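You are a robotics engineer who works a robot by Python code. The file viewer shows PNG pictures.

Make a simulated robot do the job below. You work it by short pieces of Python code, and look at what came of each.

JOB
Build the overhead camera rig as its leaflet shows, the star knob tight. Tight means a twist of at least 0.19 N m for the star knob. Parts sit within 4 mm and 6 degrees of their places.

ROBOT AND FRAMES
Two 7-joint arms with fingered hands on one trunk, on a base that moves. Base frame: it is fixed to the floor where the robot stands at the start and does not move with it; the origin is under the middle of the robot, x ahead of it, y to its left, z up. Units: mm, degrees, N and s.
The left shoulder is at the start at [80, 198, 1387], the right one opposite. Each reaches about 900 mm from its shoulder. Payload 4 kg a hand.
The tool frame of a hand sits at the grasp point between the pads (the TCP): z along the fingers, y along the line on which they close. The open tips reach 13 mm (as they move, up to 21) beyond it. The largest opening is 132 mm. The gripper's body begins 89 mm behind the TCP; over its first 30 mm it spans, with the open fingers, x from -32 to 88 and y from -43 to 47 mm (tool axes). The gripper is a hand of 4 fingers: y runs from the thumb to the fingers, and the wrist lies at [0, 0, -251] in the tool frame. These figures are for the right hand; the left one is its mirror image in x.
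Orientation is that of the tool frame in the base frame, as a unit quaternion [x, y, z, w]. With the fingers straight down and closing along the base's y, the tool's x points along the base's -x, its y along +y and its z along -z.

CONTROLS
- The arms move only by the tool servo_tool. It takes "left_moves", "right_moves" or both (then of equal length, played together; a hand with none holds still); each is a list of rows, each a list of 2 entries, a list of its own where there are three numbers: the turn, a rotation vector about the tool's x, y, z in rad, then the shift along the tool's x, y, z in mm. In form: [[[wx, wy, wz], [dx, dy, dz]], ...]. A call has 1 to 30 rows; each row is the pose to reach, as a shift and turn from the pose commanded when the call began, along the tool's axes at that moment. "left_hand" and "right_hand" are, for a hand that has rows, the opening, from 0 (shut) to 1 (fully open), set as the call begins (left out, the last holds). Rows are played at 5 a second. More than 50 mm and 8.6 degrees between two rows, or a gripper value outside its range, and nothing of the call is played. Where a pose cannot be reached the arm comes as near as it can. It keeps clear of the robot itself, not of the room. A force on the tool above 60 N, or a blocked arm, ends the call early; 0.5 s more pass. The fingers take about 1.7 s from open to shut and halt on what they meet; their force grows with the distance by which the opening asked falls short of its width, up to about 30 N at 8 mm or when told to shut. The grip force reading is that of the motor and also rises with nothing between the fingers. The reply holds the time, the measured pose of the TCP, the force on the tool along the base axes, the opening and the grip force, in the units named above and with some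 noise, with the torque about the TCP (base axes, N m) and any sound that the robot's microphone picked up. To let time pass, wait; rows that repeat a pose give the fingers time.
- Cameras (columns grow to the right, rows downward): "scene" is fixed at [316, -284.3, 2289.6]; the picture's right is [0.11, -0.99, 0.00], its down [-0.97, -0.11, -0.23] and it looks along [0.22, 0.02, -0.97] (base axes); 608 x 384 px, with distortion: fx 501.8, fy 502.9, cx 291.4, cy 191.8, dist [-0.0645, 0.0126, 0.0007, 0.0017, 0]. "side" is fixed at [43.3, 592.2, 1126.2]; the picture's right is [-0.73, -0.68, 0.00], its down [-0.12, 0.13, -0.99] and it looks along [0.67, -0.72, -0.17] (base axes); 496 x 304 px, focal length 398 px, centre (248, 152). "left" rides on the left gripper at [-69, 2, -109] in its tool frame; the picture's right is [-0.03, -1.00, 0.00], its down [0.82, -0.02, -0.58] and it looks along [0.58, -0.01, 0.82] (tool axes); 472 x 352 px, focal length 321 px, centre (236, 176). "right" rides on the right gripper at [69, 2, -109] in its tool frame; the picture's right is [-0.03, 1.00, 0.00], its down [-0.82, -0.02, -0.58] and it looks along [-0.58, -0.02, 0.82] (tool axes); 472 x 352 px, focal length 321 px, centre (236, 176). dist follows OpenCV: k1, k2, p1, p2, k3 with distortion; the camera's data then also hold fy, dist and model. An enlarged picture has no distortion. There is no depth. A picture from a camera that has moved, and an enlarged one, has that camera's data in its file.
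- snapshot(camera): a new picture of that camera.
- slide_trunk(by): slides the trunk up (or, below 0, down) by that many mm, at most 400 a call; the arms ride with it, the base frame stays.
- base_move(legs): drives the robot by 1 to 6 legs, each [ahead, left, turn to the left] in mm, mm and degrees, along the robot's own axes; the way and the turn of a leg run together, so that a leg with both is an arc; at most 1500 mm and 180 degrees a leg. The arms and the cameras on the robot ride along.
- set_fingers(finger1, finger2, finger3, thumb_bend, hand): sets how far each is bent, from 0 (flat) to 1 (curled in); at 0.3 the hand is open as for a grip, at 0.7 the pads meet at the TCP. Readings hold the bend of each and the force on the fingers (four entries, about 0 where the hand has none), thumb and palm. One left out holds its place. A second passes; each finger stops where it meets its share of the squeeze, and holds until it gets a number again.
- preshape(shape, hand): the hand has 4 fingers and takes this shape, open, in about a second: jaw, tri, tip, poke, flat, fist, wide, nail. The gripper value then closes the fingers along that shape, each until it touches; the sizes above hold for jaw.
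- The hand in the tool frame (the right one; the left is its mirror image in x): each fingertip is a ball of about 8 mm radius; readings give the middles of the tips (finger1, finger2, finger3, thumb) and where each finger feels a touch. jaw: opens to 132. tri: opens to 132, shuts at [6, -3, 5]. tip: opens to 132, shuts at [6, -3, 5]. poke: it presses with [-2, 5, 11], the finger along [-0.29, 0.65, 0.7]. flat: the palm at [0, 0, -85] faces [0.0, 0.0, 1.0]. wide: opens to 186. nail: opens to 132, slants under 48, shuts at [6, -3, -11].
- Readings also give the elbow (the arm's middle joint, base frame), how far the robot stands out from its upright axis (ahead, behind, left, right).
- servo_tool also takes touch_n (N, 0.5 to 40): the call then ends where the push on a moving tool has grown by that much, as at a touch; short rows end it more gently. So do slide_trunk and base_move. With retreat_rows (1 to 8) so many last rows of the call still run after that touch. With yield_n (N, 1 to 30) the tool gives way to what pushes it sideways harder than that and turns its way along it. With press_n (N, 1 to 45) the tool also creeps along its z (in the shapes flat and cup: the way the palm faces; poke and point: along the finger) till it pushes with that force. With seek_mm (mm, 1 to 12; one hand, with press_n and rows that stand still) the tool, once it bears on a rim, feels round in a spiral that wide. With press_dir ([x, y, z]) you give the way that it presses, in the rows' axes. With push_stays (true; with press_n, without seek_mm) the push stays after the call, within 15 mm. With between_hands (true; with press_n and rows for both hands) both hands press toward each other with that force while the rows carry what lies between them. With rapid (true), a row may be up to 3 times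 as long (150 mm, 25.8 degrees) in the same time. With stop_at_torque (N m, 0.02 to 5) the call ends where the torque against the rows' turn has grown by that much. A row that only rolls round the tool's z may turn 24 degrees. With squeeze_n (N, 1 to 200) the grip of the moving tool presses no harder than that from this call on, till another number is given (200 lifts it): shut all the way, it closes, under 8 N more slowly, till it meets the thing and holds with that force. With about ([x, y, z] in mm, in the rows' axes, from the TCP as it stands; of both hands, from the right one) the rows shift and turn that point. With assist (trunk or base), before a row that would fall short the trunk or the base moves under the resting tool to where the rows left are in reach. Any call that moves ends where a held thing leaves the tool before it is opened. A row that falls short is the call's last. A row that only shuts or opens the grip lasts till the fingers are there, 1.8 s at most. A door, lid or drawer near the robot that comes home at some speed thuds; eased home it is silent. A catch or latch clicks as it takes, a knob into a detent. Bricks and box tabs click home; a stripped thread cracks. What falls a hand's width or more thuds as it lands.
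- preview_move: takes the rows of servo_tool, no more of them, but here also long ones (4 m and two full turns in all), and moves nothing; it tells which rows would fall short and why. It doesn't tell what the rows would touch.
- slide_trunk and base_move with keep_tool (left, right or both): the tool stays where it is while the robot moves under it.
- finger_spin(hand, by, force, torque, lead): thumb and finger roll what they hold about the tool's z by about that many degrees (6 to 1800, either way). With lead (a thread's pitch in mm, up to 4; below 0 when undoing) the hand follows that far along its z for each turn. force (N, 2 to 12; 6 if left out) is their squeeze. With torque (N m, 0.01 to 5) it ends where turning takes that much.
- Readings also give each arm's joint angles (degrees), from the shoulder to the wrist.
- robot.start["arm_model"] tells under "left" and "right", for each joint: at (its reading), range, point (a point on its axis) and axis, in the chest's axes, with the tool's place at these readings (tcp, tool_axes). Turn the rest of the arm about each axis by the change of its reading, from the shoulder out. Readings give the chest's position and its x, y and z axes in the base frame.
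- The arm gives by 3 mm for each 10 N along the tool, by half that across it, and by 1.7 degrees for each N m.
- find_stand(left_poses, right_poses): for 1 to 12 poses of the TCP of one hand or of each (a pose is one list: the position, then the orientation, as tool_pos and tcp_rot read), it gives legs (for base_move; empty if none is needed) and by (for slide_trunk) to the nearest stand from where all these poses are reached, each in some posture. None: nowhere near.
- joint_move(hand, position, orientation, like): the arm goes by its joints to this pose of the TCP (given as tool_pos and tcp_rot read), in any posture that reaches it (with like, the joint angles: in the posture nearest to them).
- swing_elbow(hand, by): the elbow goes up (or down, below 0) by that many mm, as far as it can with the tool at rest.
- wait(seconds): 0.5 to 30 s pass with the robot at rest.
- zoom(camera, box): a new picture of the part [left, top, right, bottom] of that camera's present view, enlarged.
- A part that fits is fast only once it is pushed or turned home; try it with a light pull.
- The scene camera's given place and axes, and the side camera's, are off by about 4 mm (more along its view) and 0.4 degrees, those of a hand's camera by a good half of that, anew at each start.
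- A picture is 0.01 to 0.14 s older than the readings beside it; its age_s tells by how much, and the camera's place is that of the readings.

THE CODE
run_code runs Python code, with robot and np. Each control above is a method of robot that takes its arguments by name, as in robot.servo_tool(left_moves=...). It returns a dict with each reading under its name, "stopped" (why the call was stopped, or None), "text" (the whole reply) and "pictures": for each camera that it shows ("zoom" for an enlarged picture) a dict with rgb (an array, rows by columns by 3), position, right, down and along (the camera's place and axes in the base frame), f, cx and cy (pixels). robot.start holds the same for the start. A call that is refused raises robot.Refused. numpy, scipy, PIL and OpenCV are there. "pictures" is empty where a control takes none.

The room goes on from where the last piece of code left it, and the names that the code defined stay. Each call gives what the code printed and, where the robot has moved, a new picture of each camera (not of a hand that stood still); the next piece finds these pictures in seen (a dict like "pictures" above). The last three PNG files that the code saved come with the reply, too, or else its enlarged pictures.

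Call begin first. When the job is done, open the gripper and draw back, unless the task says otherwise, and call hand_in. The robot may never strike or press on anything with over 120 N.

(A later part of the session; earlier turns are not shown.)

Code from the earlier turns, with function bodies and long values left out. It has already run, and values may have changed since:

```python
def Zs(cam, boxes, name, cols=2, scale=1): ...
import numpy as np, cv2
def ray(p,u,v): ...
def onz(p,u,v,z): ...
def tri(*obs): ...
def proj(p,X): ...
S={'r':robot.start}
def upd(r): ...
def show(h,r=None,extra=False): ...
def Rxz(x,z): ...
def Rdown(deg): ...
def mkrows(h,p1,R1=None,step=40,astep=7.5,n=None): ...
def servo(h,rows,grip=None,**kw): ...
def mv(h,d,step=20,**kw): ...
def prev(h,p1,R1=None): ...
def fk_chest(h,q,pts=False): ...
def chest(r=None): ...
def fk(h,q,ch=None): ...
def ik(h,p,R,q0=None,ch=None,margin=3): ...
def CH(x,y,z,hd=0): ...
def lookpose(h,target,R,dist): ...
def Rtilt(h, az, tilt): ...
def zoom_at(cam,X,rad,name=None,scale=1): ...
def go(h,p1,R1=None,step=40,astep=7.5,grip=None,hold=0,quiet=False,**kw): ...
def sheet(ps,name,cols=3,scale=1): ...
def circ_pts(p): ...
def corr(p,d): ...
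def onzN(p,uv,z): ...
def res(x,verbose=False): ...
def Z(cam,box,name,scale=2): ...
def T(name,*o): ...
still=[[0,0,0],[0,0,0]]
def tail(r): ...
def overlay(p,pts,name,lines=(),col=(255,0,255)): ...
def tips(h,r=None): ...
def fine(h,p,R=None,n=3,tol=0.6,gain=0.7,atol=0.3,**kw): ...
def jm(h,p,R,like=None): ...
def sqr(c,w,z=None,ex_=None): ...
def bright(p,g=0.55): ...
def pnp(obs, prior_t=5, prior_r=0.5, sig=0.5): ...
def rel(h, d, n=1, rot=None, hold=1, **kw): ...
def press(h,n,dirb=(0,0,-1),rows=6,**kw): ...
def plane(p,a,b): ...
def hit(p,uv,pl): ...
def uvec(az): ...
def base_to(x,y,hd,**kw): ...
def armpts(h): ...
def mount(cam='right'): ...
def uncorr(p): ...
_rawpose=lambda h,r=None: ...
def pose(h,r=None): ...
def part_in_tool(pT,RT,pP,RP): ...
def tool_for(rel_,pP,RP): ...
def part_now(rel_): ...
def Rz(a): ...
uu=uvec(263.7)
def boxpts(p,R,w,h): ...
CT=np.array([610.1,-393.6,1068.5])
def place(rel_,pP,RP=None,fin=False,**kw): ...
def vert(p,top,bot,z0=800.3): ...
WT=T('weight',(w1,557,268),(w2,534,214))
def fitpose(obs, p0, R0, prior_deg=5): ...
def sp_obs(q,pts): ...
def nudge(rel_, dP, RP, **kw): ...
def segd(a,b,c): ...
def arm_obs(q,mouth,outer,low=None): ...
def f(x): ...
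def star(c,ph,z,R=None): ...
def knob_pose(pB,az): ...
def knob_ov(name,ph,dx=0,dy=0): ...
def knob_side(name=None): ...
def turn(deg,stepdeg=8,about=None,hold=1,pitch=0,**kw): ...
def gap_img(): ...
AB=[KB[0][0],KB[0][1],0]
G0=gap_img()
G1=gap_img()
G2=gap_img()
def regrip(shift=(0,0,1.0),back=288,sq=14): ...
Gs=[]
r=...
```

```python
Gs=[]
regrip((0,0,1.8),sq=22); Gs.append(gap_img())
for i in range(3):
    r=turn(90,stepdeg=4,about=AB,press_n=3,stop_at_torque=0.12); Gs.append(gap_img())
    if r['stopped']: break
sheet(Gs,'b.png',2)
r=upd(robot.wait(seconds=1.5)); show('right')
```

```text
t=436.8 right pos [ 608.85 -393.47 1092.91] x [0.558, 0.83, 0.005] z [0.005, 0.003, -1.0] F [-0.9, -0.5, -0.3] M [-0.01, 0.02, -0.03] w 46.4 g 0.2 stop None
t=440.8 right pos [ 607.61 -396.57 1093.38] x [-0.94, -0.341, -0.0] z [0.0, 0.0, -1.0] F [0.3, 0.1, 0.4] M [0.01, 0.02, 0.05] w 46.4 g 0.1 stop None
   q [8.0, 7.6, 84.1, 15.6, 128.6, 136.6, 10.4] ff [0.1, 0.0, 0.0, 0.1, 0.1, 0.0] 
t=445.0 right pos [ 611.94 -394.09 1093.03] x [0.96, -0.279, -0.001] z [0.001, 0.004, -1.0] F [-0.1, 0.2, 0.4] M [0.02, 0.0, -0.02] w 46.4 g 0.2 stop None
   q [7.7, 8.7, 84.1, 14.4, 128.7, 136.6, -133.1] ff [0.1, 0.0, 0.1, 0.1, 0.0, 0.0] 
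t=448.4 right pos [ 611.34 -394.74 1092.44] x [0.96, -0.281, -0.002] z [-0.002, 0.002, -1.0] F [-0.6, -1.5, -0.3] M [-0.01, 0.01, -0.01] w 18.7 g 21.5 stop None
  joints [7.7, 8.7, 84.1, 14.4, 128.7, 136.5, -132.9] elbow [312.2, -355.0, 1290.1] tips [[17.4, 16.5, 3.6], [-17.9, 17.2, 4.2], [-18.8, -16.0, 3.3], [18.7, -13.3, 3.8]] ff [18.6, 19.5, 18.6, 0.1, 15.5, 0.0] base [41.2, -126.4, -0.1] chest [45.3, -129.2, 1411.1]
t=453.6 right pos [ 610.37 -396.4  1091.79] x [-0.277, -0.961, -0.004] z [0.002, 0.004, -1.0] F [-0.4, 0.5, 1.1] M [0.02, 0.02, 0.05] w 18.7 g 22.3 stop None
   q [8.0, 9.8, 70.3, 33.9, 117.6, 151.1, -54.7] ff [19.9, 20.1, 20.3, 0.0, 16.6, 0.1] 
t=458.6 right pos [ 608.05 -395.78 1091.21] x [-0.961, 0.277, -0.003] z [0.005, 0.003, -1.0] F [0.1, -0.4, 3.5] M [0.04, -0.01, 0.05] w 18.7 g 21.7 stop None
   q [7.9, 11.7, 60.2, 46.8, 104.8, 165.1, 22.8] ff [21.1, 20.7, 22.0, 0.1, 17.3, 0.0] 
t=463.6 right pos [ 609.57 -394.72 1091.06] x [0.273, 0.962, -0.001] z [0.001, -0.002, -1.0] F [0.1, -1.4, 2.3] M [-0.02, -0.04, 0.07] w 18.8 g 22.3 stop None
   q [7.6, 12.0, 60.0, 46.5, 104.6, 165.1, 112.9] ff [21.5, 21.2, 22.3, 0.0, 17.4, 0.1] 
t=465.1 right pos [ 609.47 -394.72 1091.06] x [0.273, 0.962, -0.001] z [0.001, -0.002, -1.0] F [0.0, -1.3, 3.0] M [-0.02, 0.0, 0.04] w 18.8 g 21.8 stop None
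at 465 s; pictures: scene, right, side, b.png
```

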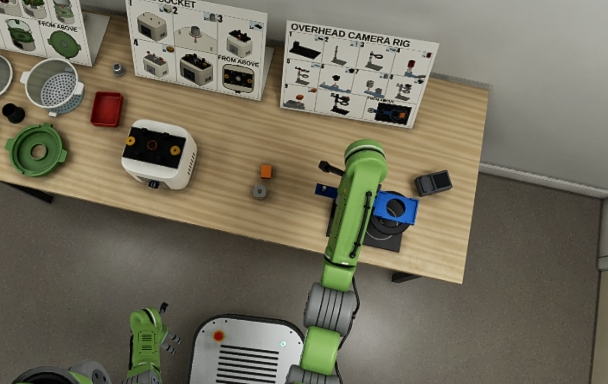

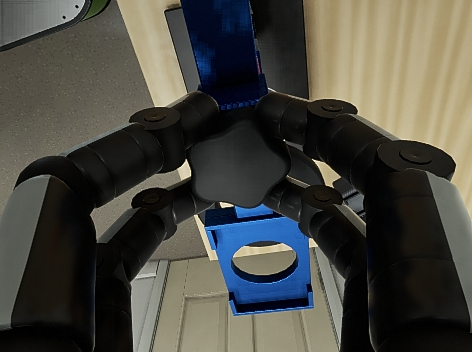

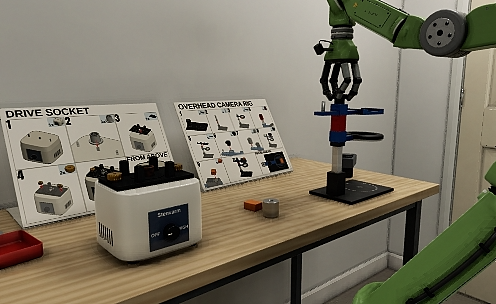

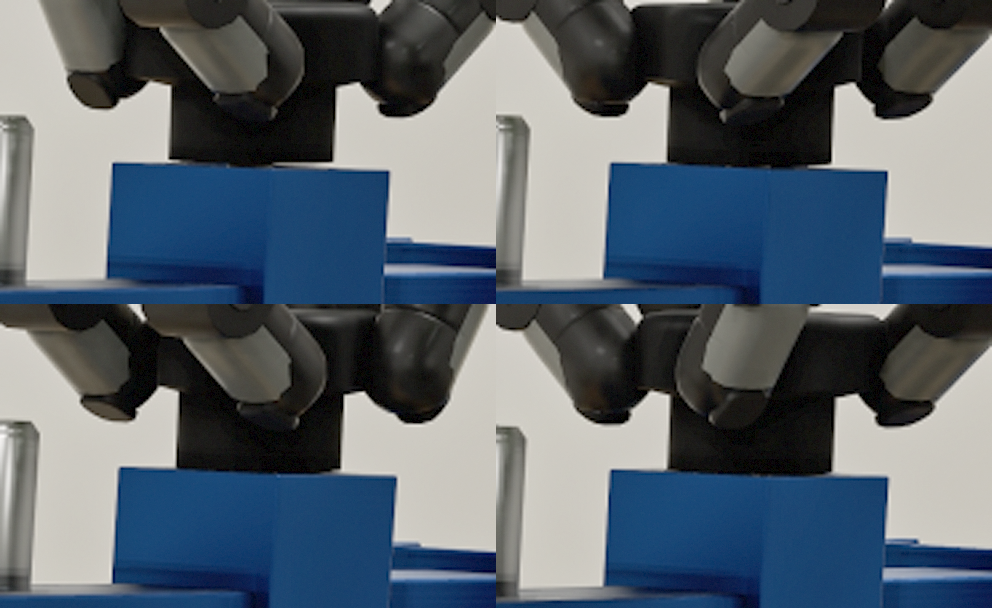

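```python
Gs=[]
regrip((0,-0.5,1.8),back=216,sq=22); Gs.append(gap_img())
for i in range(4):
    r=turn(54,stepdeg=3,about=AB,press_n=3,stop_at_torque=0.12); Gs.append(gap_img())
    if r['stopped'] or r['right_moment'][2]>0.15: break
sheet(Gs,'b.png',3)
def Mz(n=4):
    v=np.array([upd(robot.wait(seconds=0.5))['right_moment'] for _ in range(n)]); print('M',v.mean(0),v[:,2],'F',S['r']['right_force']); return v.mean(0)[2]
Mz()
```

```text
t=467.0 right pos [ 607.27 -392.92 1092.36] x [0.273, 0.962, -0.001] z [0.001, -0.002, -1.0] F [-0.1, 0.0, -0.3] M [-0.02, 0.01, 0.0] w 46.5 g 0.1 stop None
t=470.2 right pos [ 606.77 -396.67 1093.02] x [-0.999, -0.04, -0.002] z [0.002, 0.0, -1.0] F [0.2, -0.3, 0.1] M [-0.01, 0.04, 0.0] w 46.5 g 0.1 stop None
   q [8.0, 7.1, 83.1, 17.5, 128.1, 137.3, 27.7] ff [0.0, 0.1, 0.1, 0.0, 0.1, 0.0] 
t=473.5 right pos [ 611.54 -397.61 1091.49] x [0.339, -0.941, -0.002] z [-0.002, 0.001, -1.0] F [-0.2, 0.1, 0.6] M [-0.04, 0.04, -0.01] w 46.5 g 0.1 stop None
   q [8.0, 8.6, 83.3, 15.0, 129.0, 136.1, -79.0] ff [0.0, 0.1, 0.1, 0.1, 0.0, 0.0] 
t=476.5 right pos [ 610.87 -396.95 1090.98] x [0.336, -0.942, -0.004] z [-0.002, 0.004, -1.0] F [-0.8, -0.7, 0.0] M [0.04, 0.05, 0.0] w 18.8 g 15.5 stop None
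  joints [8.0, 8.5, 83.3, 15.1, 129.1, 136.1, -78.8] elbow [311.4, -353.2, 1290.1] tips [[18.0, 16.2, 4.0], [-17.8, 17.7, 4.6], [-17.2, -18.0, 4.4], [19.2, -13.8, 4.3]] ff [11.7, 13.2, 13.4, 0.0, 9.9, 0.0] base [41.2, -126.3, -0.1] chest [44.2, -128.7, 1413.4]
t=480.8 right pos [ 609.17 -396.64 1089.33] x [-0.56, -0.829, -0.004] z [-0.0, 0.004, -1.0] F [0.0, 0.1, 1.4] M [0.03, 0.0, 0.04] w 19.5 g 22.4 stop None
   q [8.1, 8.3, 75.4, 27.6, 122.9, 144.4, -31.3] ff [19.8, 21.3, 24.1, 0.0, 19.8, 0.1] 
t=483.8 right pos [ 607.08 -396.14 1090.08] x [-0.915, -0.403, -0.004] z [0.004, 0.003, -1.0] F [-0.1, 0.8, 0.3] M [0.01, 0.01, 0.02] w 19.5 g 21.9 stop stopped in row 12 (right hand): the torque grew by the amount asked; the commanded pose is now the measured one
   q [8.0, 9.0, 70.2, 34.8, 118.0, 150.4, -4.0] ff [20.4, 22.0, 24.8, 0.0, 21.6, 0.0] stopped in row 12 (right hand): the torque grew by the amount asked; the commanded pose is now the measured one
M [0.01 0.02 0.02] [0.03 0.02 0.   0.02] F [0.3, 1.2, -0.2]
at 486 s; pictures: scene, right, side, b.png
```

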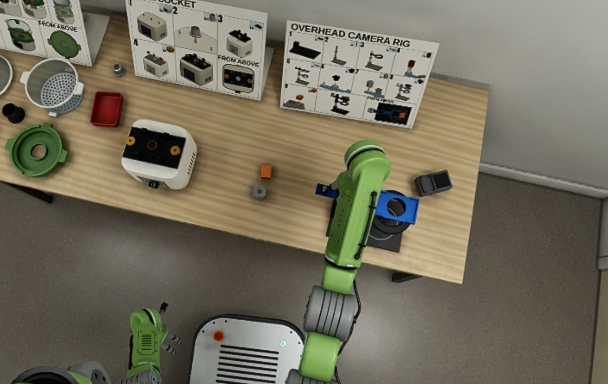

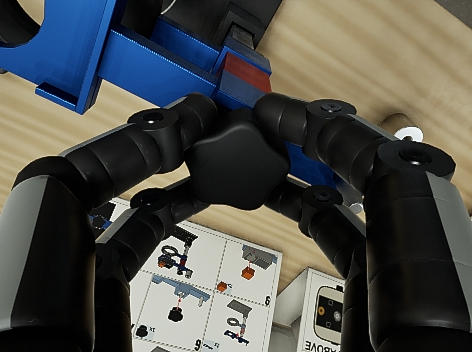

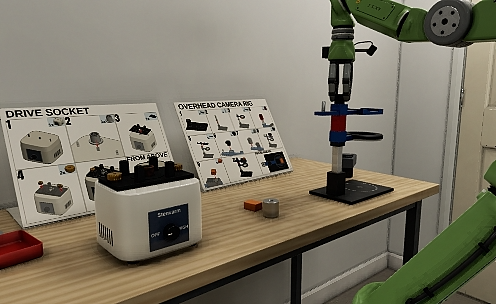

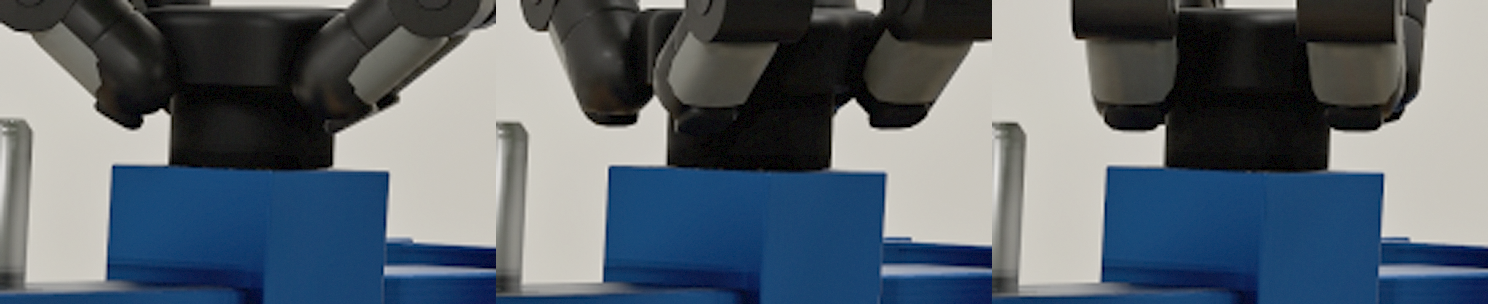

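```python
ref=Z('scene',[320,180,420,260],None,1)
def az_now(): 
    M=pose('right')[1].as_matrix(); return np.degrees(np.arctan2(M[1,0],M[0,0]))%360
rel('right',[0,0,-0.8],n=1,hold=1)
log=[]
for i in range(14):
    rows=[[[0,0,float(np.radians(1.0))],[0,0,0]],[[0,0,float(np.radians(2.0))],[0,0,0.007]]]
    r=servo('right',rows+[rows[-1]]*3,about=AB)
    m=np.mean([r['right_moment'][2]]+[upd(robot.wait(seconds=0.5))['right_moment'][2] for _ in range(2)])
    log.append((round(az_now(),1),round(m,3))); print(log[-1],r['right_force'],tail(r))
    if m>0.265 or r['stopped']: break
now=Z('scene',[320,180,420,260],None,1); sheet([ref,now],'a.png',2)
```

```text
t=486.7 right pos [ 607.13 -396.25 1089.95] x [-0.915, -0.403, -0.004] z [0.004, 0.001, -1.0] F [-0.2, 0.8, 1.5] M [0.0, 0.01, 0.03] w 19.5 g 22.2 stop None
(np.float64(202.0), np.float64(0.21)) [0.1, 0.9, 1.7] 
(np.float64(200.1), np.float64(0.247)) [0.6, 0.9, 2.8] 
(np.float64(197.9), np.float64(0.25)) [-0.5, 2.1, 2.3] 
(np.float64(196.0), np.float64(0.29)) [0.1, 2.3, 2.4]
at 497 s; pictures: scene, right, side, a.png
```

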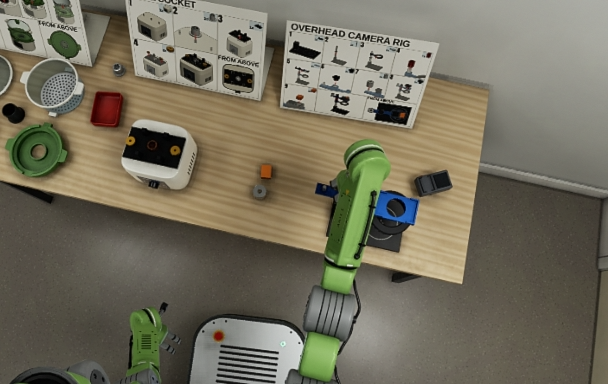

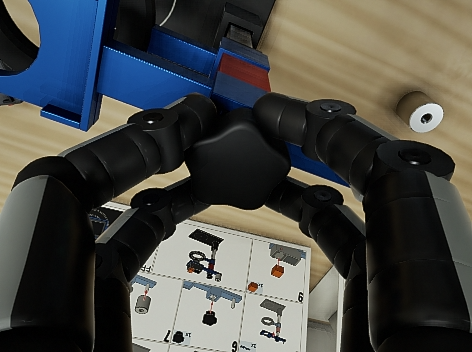

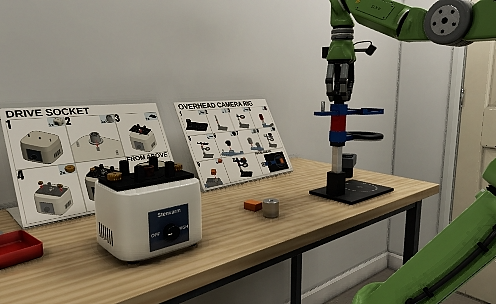

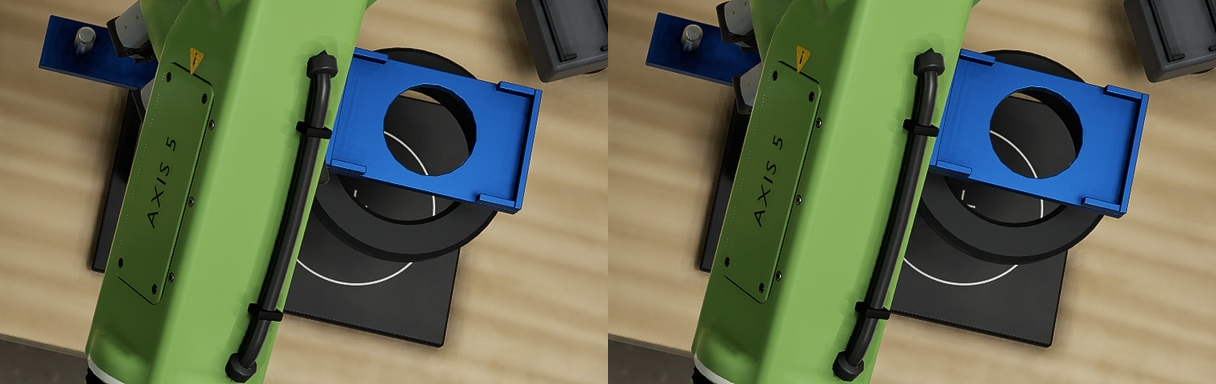

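```python
Mz(6)
r=servo('right',[still]*3,0.4,squeeze_n=200); show('right'); Mz(4)
n3=Z('right',[130,30,340,220],'a.png',2)
rel('right',[0,0,40],n=5,hold=2)
t3s=zoom_at('side',CT+[0,0,-30],85,None,2); overlay(bright(t3s),[],'b.png')
```

```text
M [0.03 0.04 0.27] [0.28 0.27 0.27 0.23 0.29 0.26] F [-0.6, 2.3, 1.5]
t=501.6 right pos [ 608.95 -395.69 1088.85] x [-0.964, -0.267, -0.003] z [0.001, 0.004, -1.0] F [-0.6, 1.0, 0.0] M [0.01, -0.02, 0.01] w 53.8 g 0.1 stop None
M [-0.01 -0.01 -0.02] [-0.02 -0.03 -0.04  0.02] F [0.0, 0.3, -0.1]
t=505.3 right pos [ 608.65 -395.49 1129.45] x [-0.964, -0.267, -0.003] z [0.001, 0.004, -1.0] F [0.8, -0.1, -0.3] M [-0.03, 0.02, -0.02] w 53.8 g 0.0 stop None
at 505 s; pictures: scene, right, side, a.png, b.png
```

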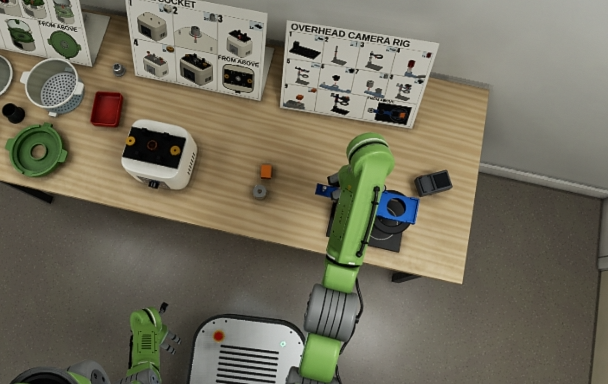

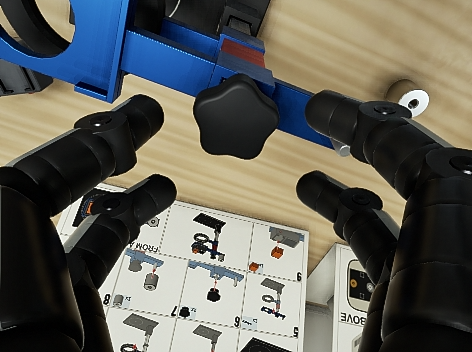

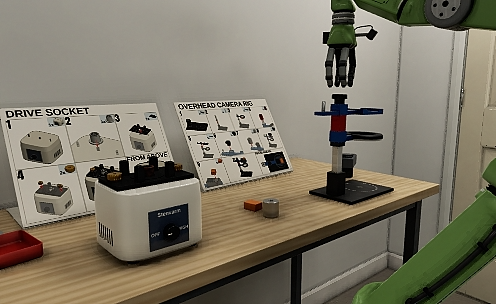

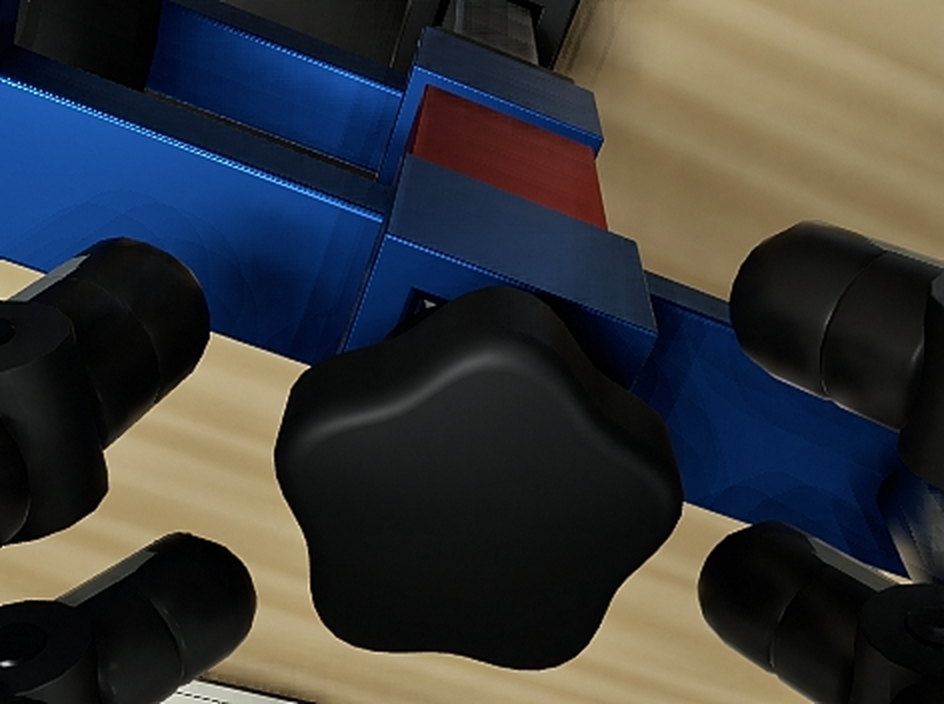

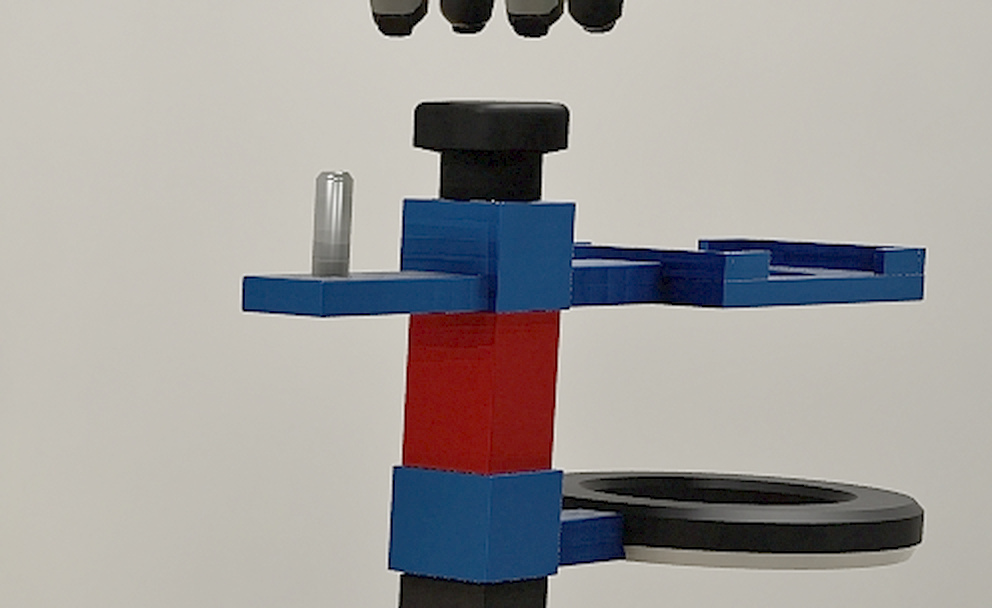

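```python
go('right',[612,-375,1135],Rdown(230),hold=2)
PIN=np.array([617,-326,1078.])
p1_=zoom_at('right',PIN-[0,0,10],28,None,2)
go('right',[615,-335,1135],Rtilt('right',264,20),hold=3); 
p2_=zoom_at('right',PIN-[0,0,10],28,None,2)
sheet([p1_,p2_],'a.png',2,0.75)
go('right',[600,-495,1135],Rtilt('right',264,20),hold=3); show('right',extra=True)
tr1=zoom_at('right',[596,-513,1052],72,None,2); overlay(tr1,[],'b.png')
```

```text
t=506.7 right pos [ 612.02 -376.16 1135.15] x [-0.641, -0.768, -0.001] z [0.003, -0.001, -1.0] F [0.0, -1.8, 0.9] M [0.02, -0.01, 0.01] w 53.8 g 0.2 stop None
t=508.6 right pos [ 614.72 -334.66 1134.96] x [-0.102, -0.933, 0.344] z [-0.034, -0.342, -0.939] F [-0.6, 0.6, -0.2] M [0.02, 0.01, -0.01] w 53.8 g 0.0 stop None
t=510.6 right pos [ 600.37 -495.98 1134.65] x [-0.095, -0.935, 0.34] z [-0.037, -0.338, -0.94] F [0.1, -0.3, -0.5] M [-0.01, -0.01, 0.0] w 53.8 g 0.1 stop None
t=510.6 right pos [ 600.37 -495.98 1134.65] x [-0.095, -0.935, 0.34] z [-0.037, -0.338, -0.94] F [0.1, -0.3, -0.5] M [-0.01, -0.01, 0.0] w 53.8 g 0.1 stop None
  joints [9.5, 10.8, 82.7, 17.6, 105.6, 139.4, -64.4] elbow [316.4, -361.7, 1293.6] tips [[18.6, 34.6, 4.9], [-18.3, 35.6, 5.6], [-18.2, -33.4, 5.0], [18.0, -33.6, 5.2]] ff [0.0, 0.0, 0.1, 0.0, 0.0, 0.0] base [41.2, -126.3, -0.1] chest [42.9, -128.7, 1413.1]
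at 511 s; pictures: scene, right, side, a.png, b.png
```

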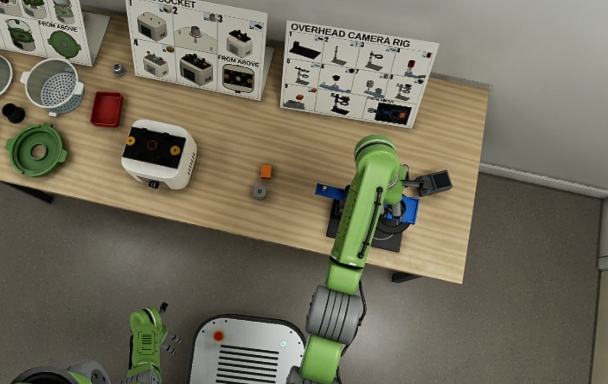

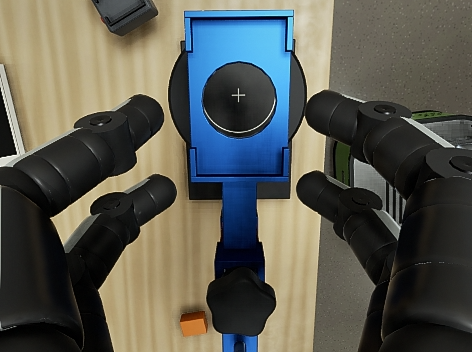

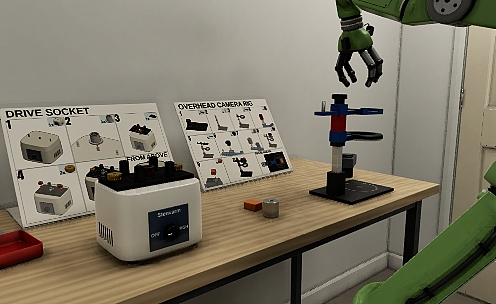

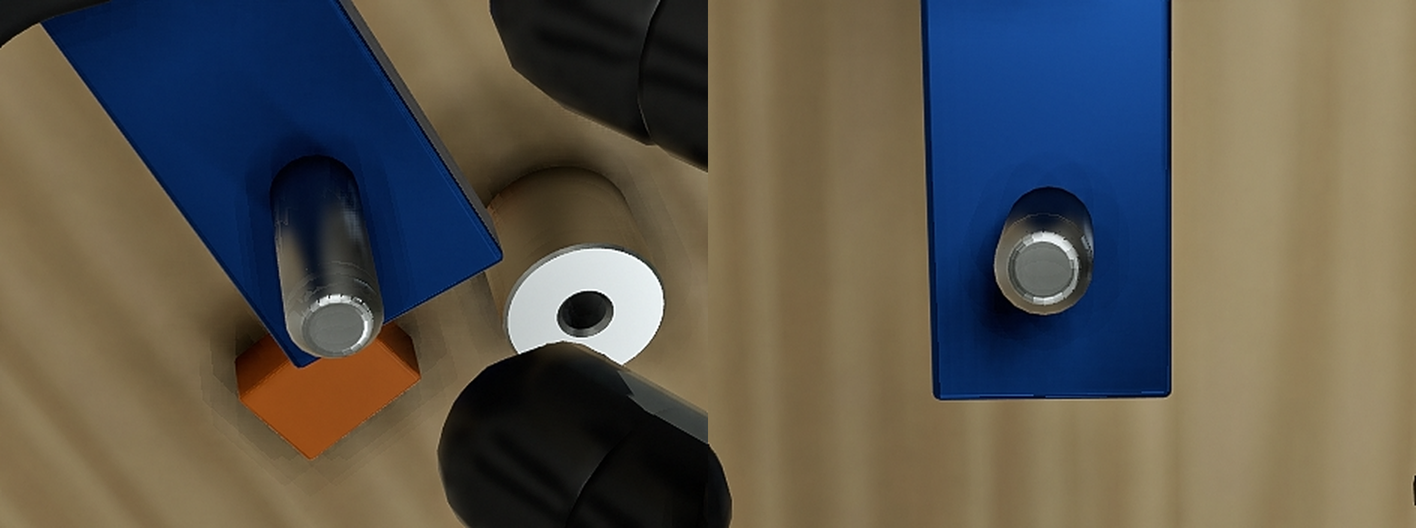

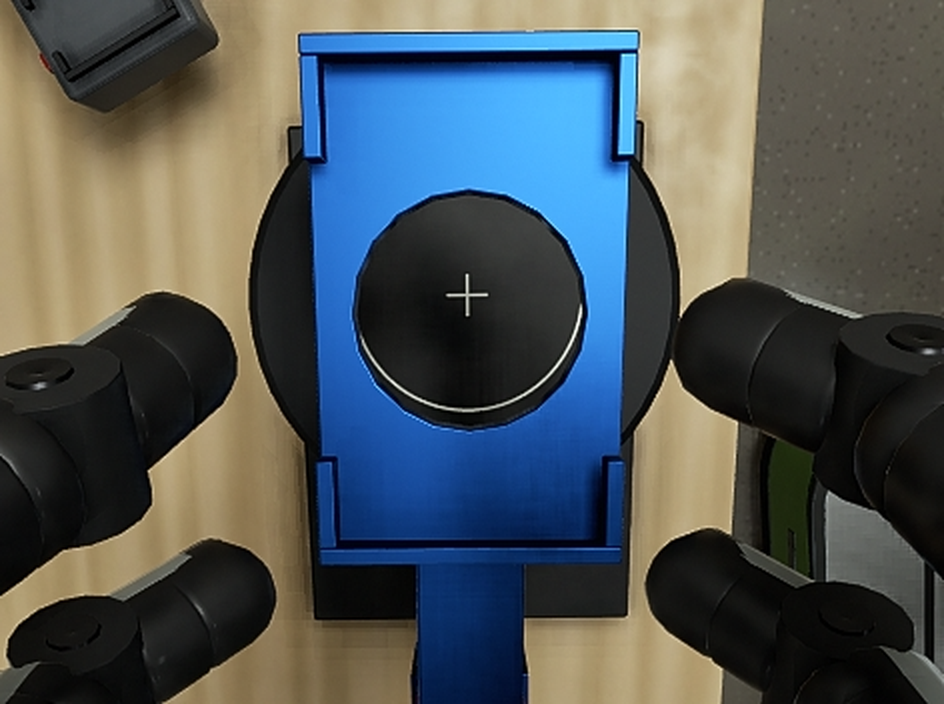

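```python
PIN=T('pin',(p1_,444,437),(p2_,446.7,357.3)); E1=T('end -x',(p1_,669,347),(p2_,616,528)); E2=T('end +x',(p1_,400,489),(p2_,303,532))
for z in [1055,1057]:
    cs=[onz(tr1,u_,v_,z) for u_,v_ in [(299,32),(639,30),(621,563),(322,564)]]
    ci=[onz(tr1,u_,v_,z) for u_,v_ in [(318,54),(620,52),(605,547),(339,548)]]
    print(np.mean(cs,0),[np.linalg.norm(cs[i]-cs[(i+1)%4]).round(1) for i in range(4)],[np.degrees(np.arctan2(*(cs[i]-cs[(i+1)%4])[1::-1])).round(1) for i in range(4)],'inner',[np.linalg.norm(ci[i]-ci[(i+1)%4]).round(1) for i in range(4)])
print('hole',onz(tr1,353,310,1049),onz(tr1,587,310,1049))
go('right',[630,-250,1135],Rtilt('right',264,5))
go('right',[640,-150,1080],Rdown(264))
Rw=Rdown(264); Tw=np.array([WT[0],WT[1],835.]); print(*ik('right',Tw,Rw)); 
base_to(70,-60,0)
prev('right',Tw,Rw)
go('right',Tw+[0,0,60],Rw,step=30,hold=2,grip=0.42); show('right',extra=True)
w3=zoom_at('right',WT,40,None,2)
def circ(c,r,z): 
    th=np.radians(np.arange(0,361,6)); return np.stack([c[0]+r*np.cos(th),c[1]+r*np.sin(th),np.full_like(th,z)],1)
overlay(w3,[WT],'a.png',[circ(WT,20,839.5),circ(WT,20,800.8)])
```

```text
pin [ 617.76 -329.31 1081.21] 0.17
end -x [ 606.5  -307.39 1053.78] 0.16
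end +x [ 633.57 -310.17 1052.55] 0.07
[ 595.57 -514.98 1055.  ] [np.float64(63.7), np.float64(104.1), np.float64(64.4), np.float64(104.2)] [np.float64(-6.9), np.float64(-96.5), np.float64(173.1), np.float64(83.1)] inner [np.float64(56.9), np.float64(96.8), np.float64(57.1), np.float64(96.8)]
[ 595.57 -515.07 1057.  ] [np.float64(63.1), np.float64(103.1), np.float64(63.8), np.float64(103.1)] [np.float64(-6.9), np.float64(-96.5), np.float64(173.1), np.float64(83.1)] inner [np.float64(56.4), np.float64(95.8), np.float64(56.5), np.float64(95.9)]
hole [ 619.51 -518.9  1049.  ] [ 571.45 -512.85 1049.  ]
t=513.1 right pos [ 630.2  -250.69 1135.07] x [-0.103, -0.991, 0.088] z [-0.007, -0.087, -0.996] F [-0.4, 0.5, -0.1] M [-0.02, 0.01, 0.01] w 53.8 g 0.0 stop None
t=514.3 right pos [ 639.1  -149.51 1078.6 ] x [-0.113, -0.994, -0.0] z [0.003, -0.0, -1.0] F [0.3, 0.0, 0.8] M [0.01, 0.02, -0.01] w 53.8 g 0.0 stop None
[-18.96  52.49  -3.    19.7  156.6   81.97   1.32] 0.03307597198036848
base [72.2, -63.1, -0.2] None 
every row is in reach
right fingertips at the last pose, as now bent (base frame): [[610.0, -162.0, 829.0], [614.0, -126.0, 829.0], [682.0, -133.0, 829.0], [679.0, -169.0, 829.0]]
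t=517.8 right pos [ 645.52 -149.06  894.09] x [-0.103, -0.995, -0.007] z [0.005, 0.007, -1.0] F [0.5, -0.9, -0.2] M [0.03, -0.01, -0.02] w 55.3 g 0.1 stop None
  !! off 3.3 0.5
t=517.8 right pos [ 645.52 -149.06  894.09] x [-0.103, -0.995, -0.007] z [0.005, 0.007, -1.0] F [0.5, -0.9, -0.2] M [0.03, -0.01, -0.02] w 55.3 g 0.1 stop None
  joints [-12.7, 15.9, 35.1, 40.6, 144.3, 111.3, -17.7] elbow [345.8, -217.8, 1172.3] tips [[18.6, 34.6, 4.9], [-18.3, 35.6, 5.6], [-17.3, -35.2, 4.8], [17.9, -34.6, 4.7]] ff [0.0, 0.0, 0.0, 0.0, 0.0, 0.0] base [71.9, -63.5, -0.2] chest [72.5, -62.6, 1411.6]
at 518 s; pictures: scene, right, left, side, a.png
```

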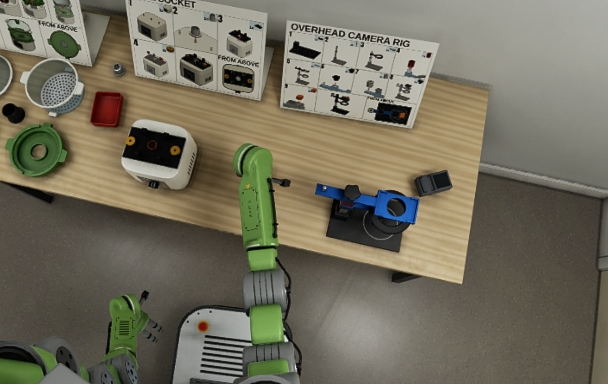

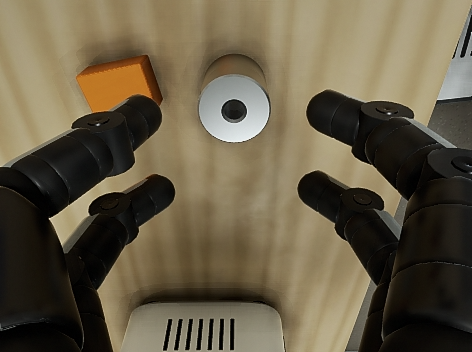

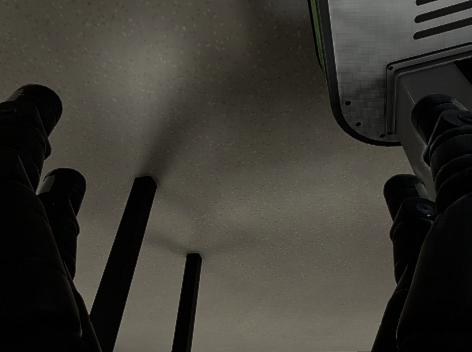

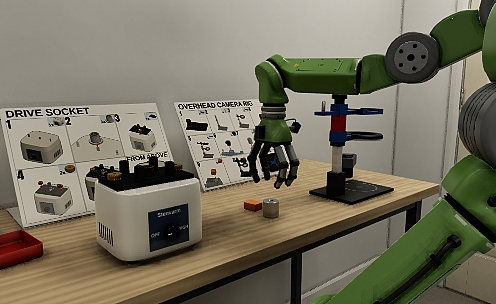

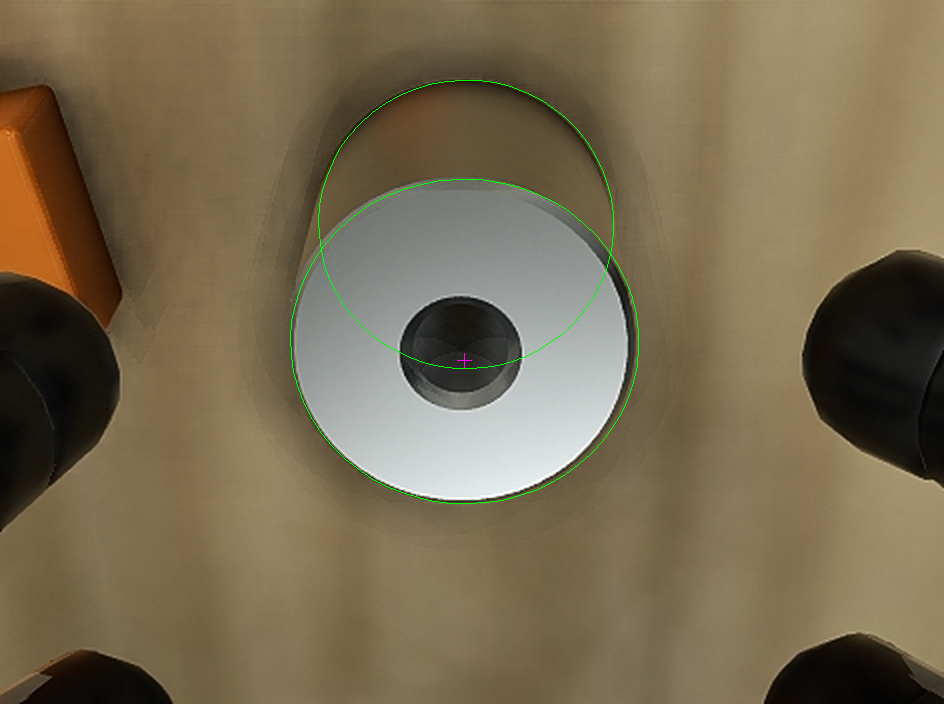

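```python
PIN=onz(p2_,446.7,357.3,1078.5); print(PIN)
Tw=np.array([646.1,-146.4,834.])
servo('right',[still],0.34)
go('right',Tw+[0,0,22],Rw,step=15,hold=2); go('right',Tw,Rw,step=5,hold=2,touch_n=4)
r=servo('right',[still]*12,0.0,squeeze_n=22); show('right',extra=True)
pG,RG=pose('right'); w4=Z('right',[120,50,350,250],None,2)
rel('right',[0,0,20],n=5,hold=3); show('right',extra=True)
w5=Z('right',[120,50,350,250],None,2)
overlay(w4,[WT],'a.png',[circ(WT,20,839.5),circ(WT,20,800.8)]); overlay(w5,[],'b.png');
```

```text
[ 617.75 -328.72 1078.5 ]
t=520.1 right pos [ 644.98 -146.46  856.08] x [-0.103, -0.995, -0.001] z [0.001, 0.001, -1.0] F [0.9, -0.4, 0.9] M [0.03, 0.01, -0.02] w 43.3 g 0.1 stop None
t=521.6 right pos [ 646.33 -146.6   833.57] x [-0.103, -0.995, -0.003] z [0.0, 0.003, -1.0] F [0.7, 0.3, -0.7] M [-0.01, -0.01, 0.02] w 43.3 g 0.0 stop None
t=526.3 right pos [ 646.43 -146.6   833.27] x [-0.103, -0.995, -0.003] z [0.0, 0.003, -1.0] F [0.6, 0.1, 0.6] M [0.03, -0.01, -0.05] w 19.1 g 15.4 stop None
  joints [-13.1, 23.4, 22.7, 35.2, 150.4, 97.4, -10.8] elbow [357.3, -213.6, 1169.7] tips [[18.3, 15.8, 3.9], [-17.3, 15.9, 5.0], [-17.4, -16.3, 3.4], [18.4, -14.9, 4.2]] ff [14.9, 13.6, 16.5, 0.1, 14.9, 0.1] base [71.9, -63.5, -0.2] chest [73.4, -62.7, 1412.2]
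t=528.4 right pos [ 647.42 -147.14  855.25] x [-0.105, -0.995, 0.005] z [-0.007, -0.004, -1.0] F [-0.2, 0.6, -4.0] M [-0.01, -0.03, 0.0] w 19.3 g 22.1 stop None
t=528.4 right pos [ 647.42 -147.14  855.25] x [-0.105, -0.995, 0.005] z [-0.007, -0.004, -1.0] F [-0.2, 0.6, -4.0] M [-0.01, -0.03, 0.0] w 19.3 g 22.1 stop None
  joints [-13.3, 21.4, 26.6, 36.8, 147.8, 102.7, -12.9] elbow [356.3, -211.5, 1171.5] tips [[18.3, 15.8, 3.9], [-18.3, 15.2, 4.1], [-17.4, -16.3, 3.4], [18.4, -14.9, 4.2]] ff [21.7, 20.3, 22.9, 0.1, 21.9, 0.1] base [71.9, -63.5, -0.2] chest [73.4, -62.6, 1412.2]
at 528 s; pictures: scene, right, side, a.png, b.png
```

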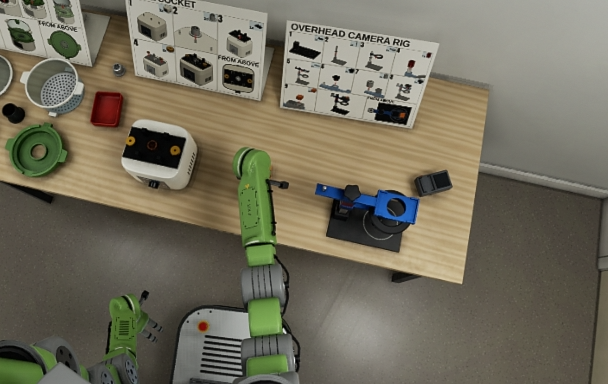

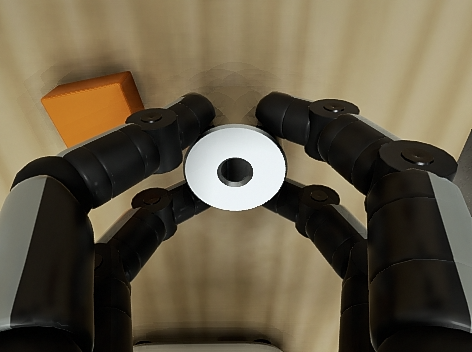

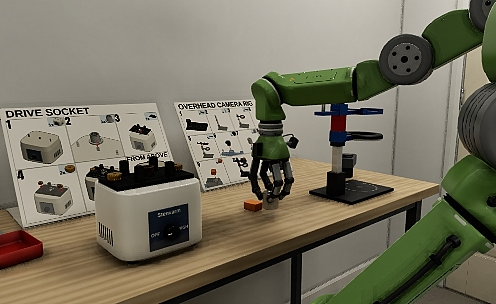

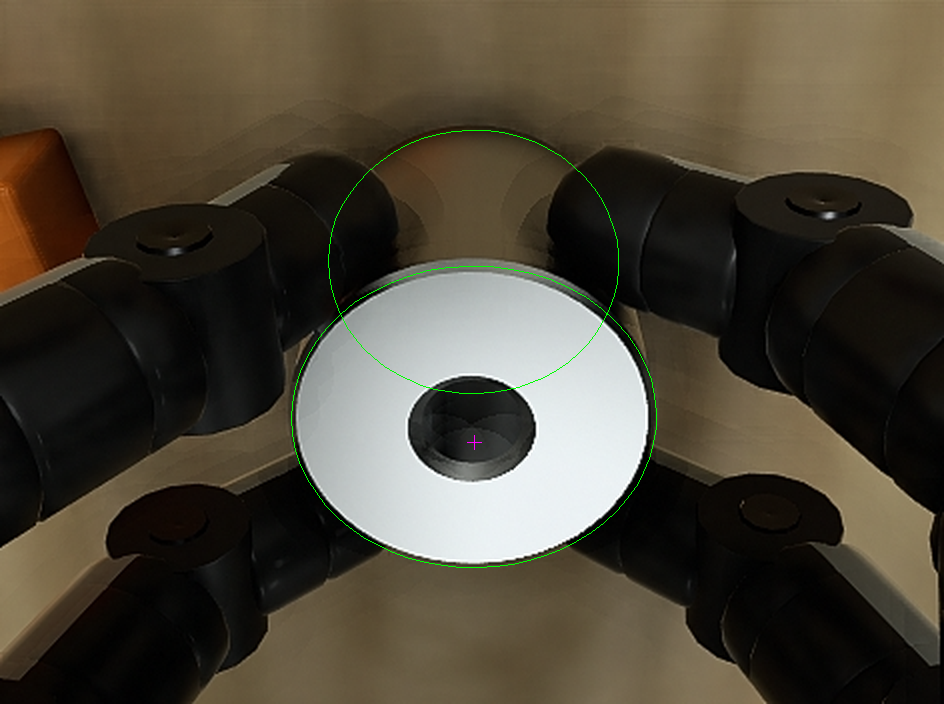

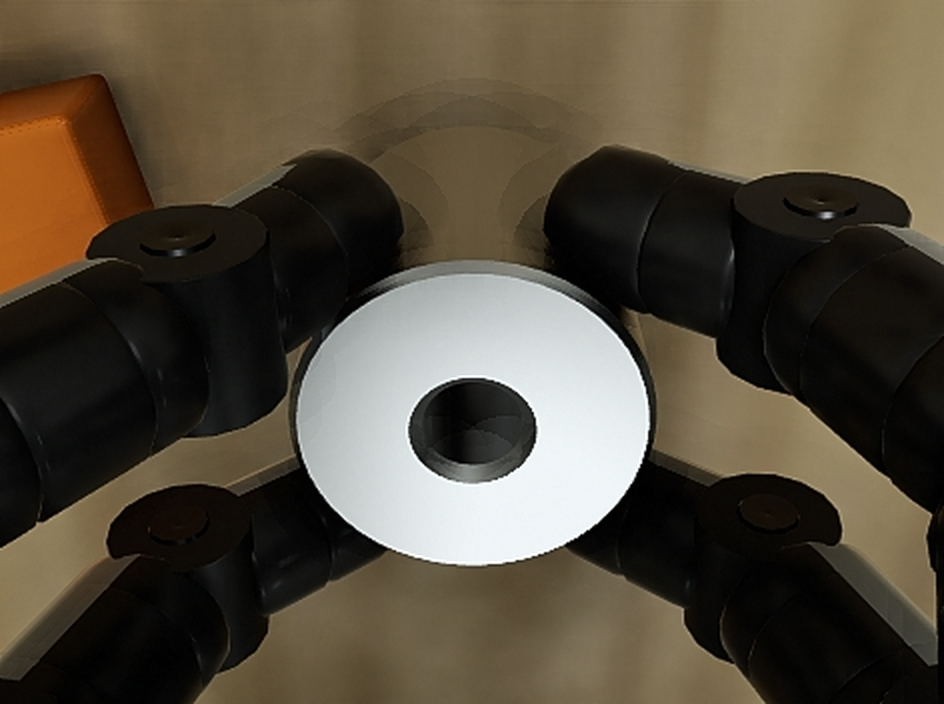

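```python
WB=part_in_tool(pG,RG,np.array([WT[0]+0.2,WT[1]-0.6,800.3]),Rz(264)); print(WB[0])
place(WB,[646,-150,1060],Rz(264),step=30)
base_to(41,-126,0)
place(WB,[625,-220,1095],Rz(264),step=25,hold=1)
place(WB,PIN-uu*48+[0,0,10],Rz(264),step=15,hold=3); show('right',extra=True)
w6=Z('right',[170,0,310,140],None,2); overlay(w6,[PIN],'a.png')
t3s=zoom_at('side',PIN+[0,20,10],45,None,2); overlay(bright(t3s),[PIN,part_now(WB)[0]],'b.png')
```

```text
[ 0.05  0.4  32.97]
  !! off 3.0 0.2
t=531.2 right pos [ 644.84 -150.99 1090.56] x [-0.105, -0.995, -0.006] z [-0.003, 0.006, -1.0] F [0.9, -0.4, -3.7] M [0.01, 0.03, -0.01] w 18.8 g 22.2 stop None
   part [ 644.35 -150.81 1057.58] [-96.09   0.15  -0.17]
base [40.9, -123.5, 0.0] None 
  !! off 6.1 0.1
t=534.7 right pos [ 629.29 -215.36 1127.78] x [-0.105, -0.995, -0.004] z [0.002, 0.004, -1.0] F [0.0, 0.1, -3.4] M [-0.04, 0.0, -0.01] w 18.6 g 22.7 stop None
   part [ 628.94 -215.24 1094.81] [-96.09   0.09   0.08]
t=536.8 right pos [ 622.22 -280.24 1121.39] x [-0.095, -0.996, 0.003] z [-0.0, -0.003, -1.0] F [-1.7, 0.4, -3.1] M [0.01, 0.01, -0.02] w 18.9 g 22.1 stop None
   part [ 621.81 -280.35 1088.41] [-95.51  -0.32   0.02]
t=536.8 right pos [ 622.22 -280.24 1121.39] x [-0.095, -0.996, 0.003] z [-0.0, -0.003, -1.0] F [-1.7, 0.4, -3.1] M [0.01, 0.01, -0.02] w 18.9 g 22.1 stop None
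  joints [-5.0, 14.3, 74.2, 25.6, 117.0, 151.2, -52.5] elbow [328.6, -304.5, 1281.3] tips [[18.3, 15.8, 3.9], [-18.3, 15.2, 4.1], [-17.4, -16.3, 3.4], [18.4, -14.9, 4.2]] ff [24.7, 21.1, 26.1, 0.1, 22.4, 0.0] base [41.1, -123.1, 0.0] chest [41.8, -124.5, 1412.3]
at 537 s; pictures: scene, right, left, side, a.png, b.png
```

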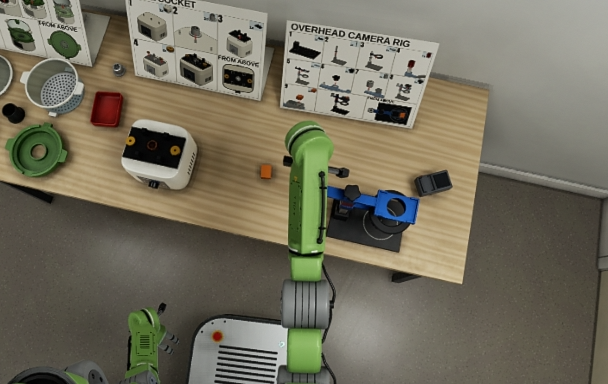

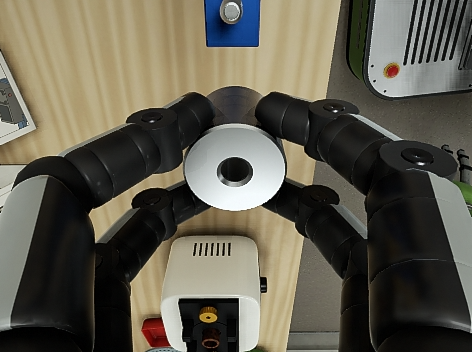

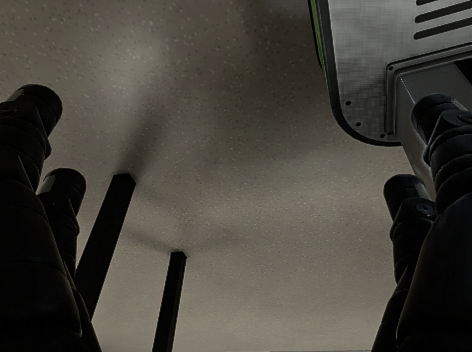

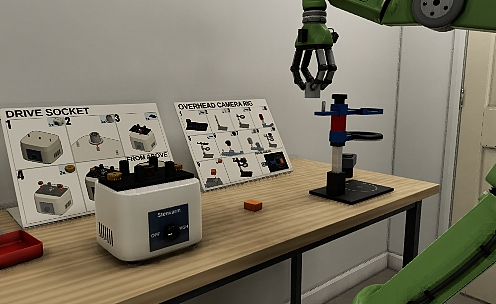

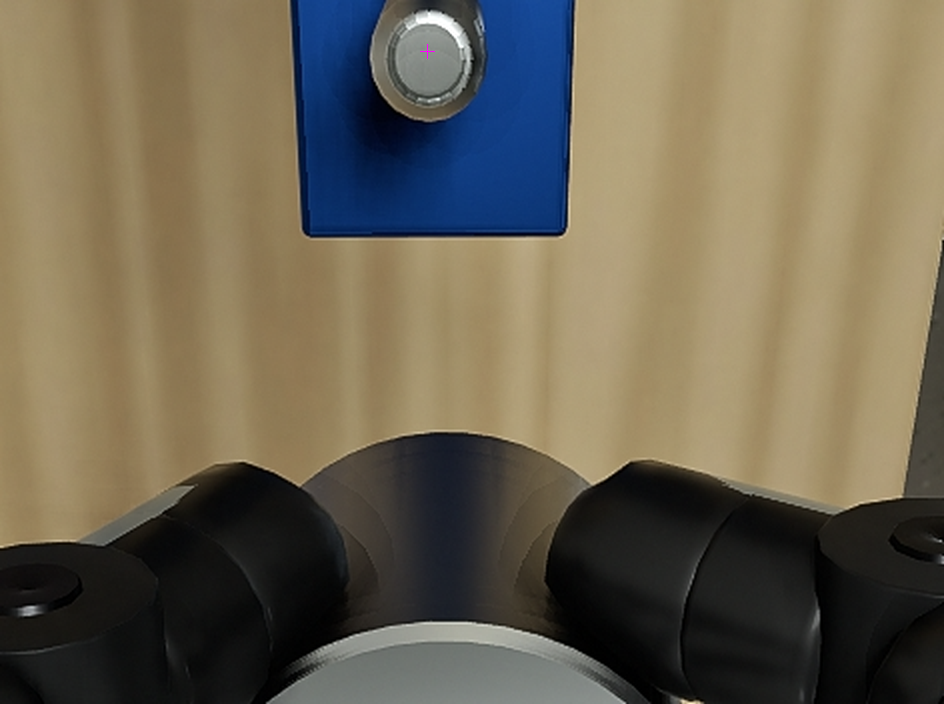

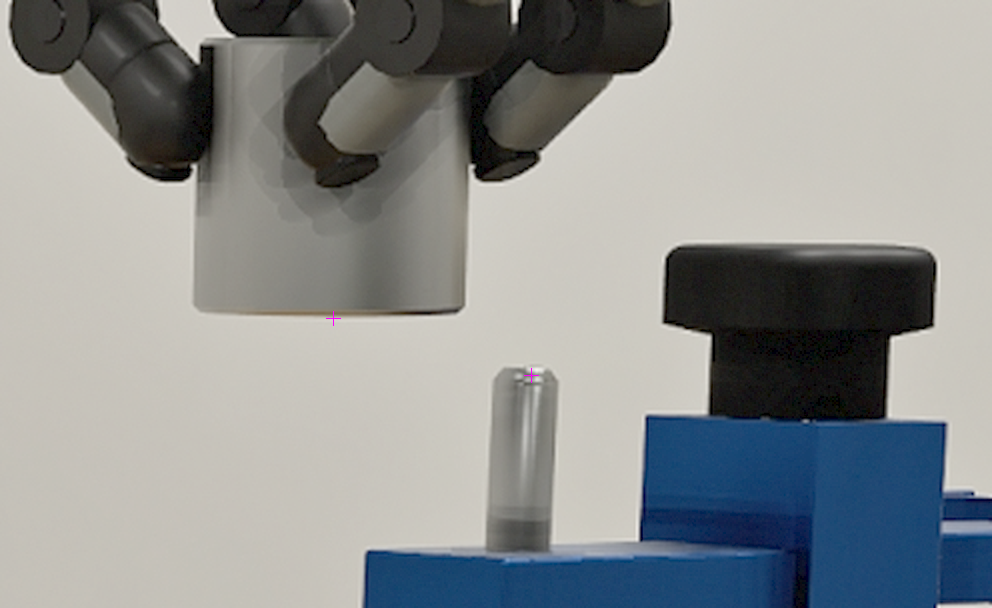

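```python
pin=onz(w6,430,58,1079.5); wb=part_now(WB)[0]; d_=pin-wb; print(pin,wb,d_)
rel('right',[d_[0],d_[1],0],n=6,hold=1)
rel('right',[0,0,-5],n=2,hold=2,touch_n=3)
t3s=zoom_at('side',PIN+[0,0,5],40,None,2); overlay(bright(t3s),[],'b.png')
w7=Z('right',[150,0,320,230],None,2); b=part_now(WB)[0]; print(b)
overlay(w7,[],'a.png',[circ(b,20,b[2]+39.2),circ(b,20,b[2]+0.5),[E1*[1,1,0]+[0,0,1051],E1*[1,1,0]+uvec(263.2)*70+[0,0,1051]],[E2*[1,1,0]+[0,0,1051],E2*[1,1,0]+uvec(263.2)*70+[0,0,1051]]]);
```

```text
[ 617.54 -328.34 1079.5 ] [ 621.81 -280.35 1088.41] [ -4.27 -47.99  -8.91]
t=538.7 right pos [ 616.34 -329.53 1122.28] x [-0.095, -0.996, -0.0] z [0.0, 0.0, -1.0] F [0.0, -0.3, -3.7] M [0.0, -0.01, 0.01] w 19.0 g 22.0 stop None
t=540.0 right pos [ 618.04 -329.43 1115.38] x [-0.095, -0.996, -0.0] z [0.0, 0.0, -1.0] F [0.0, -0.1, -3.2] M [-0.01, 0.01, 0.02] w 18.6 g 22.3 stop None
[ 617.63 -329.45 1082.41]
at 540 s; pictures: scene, right, side, b.png, a.png
```

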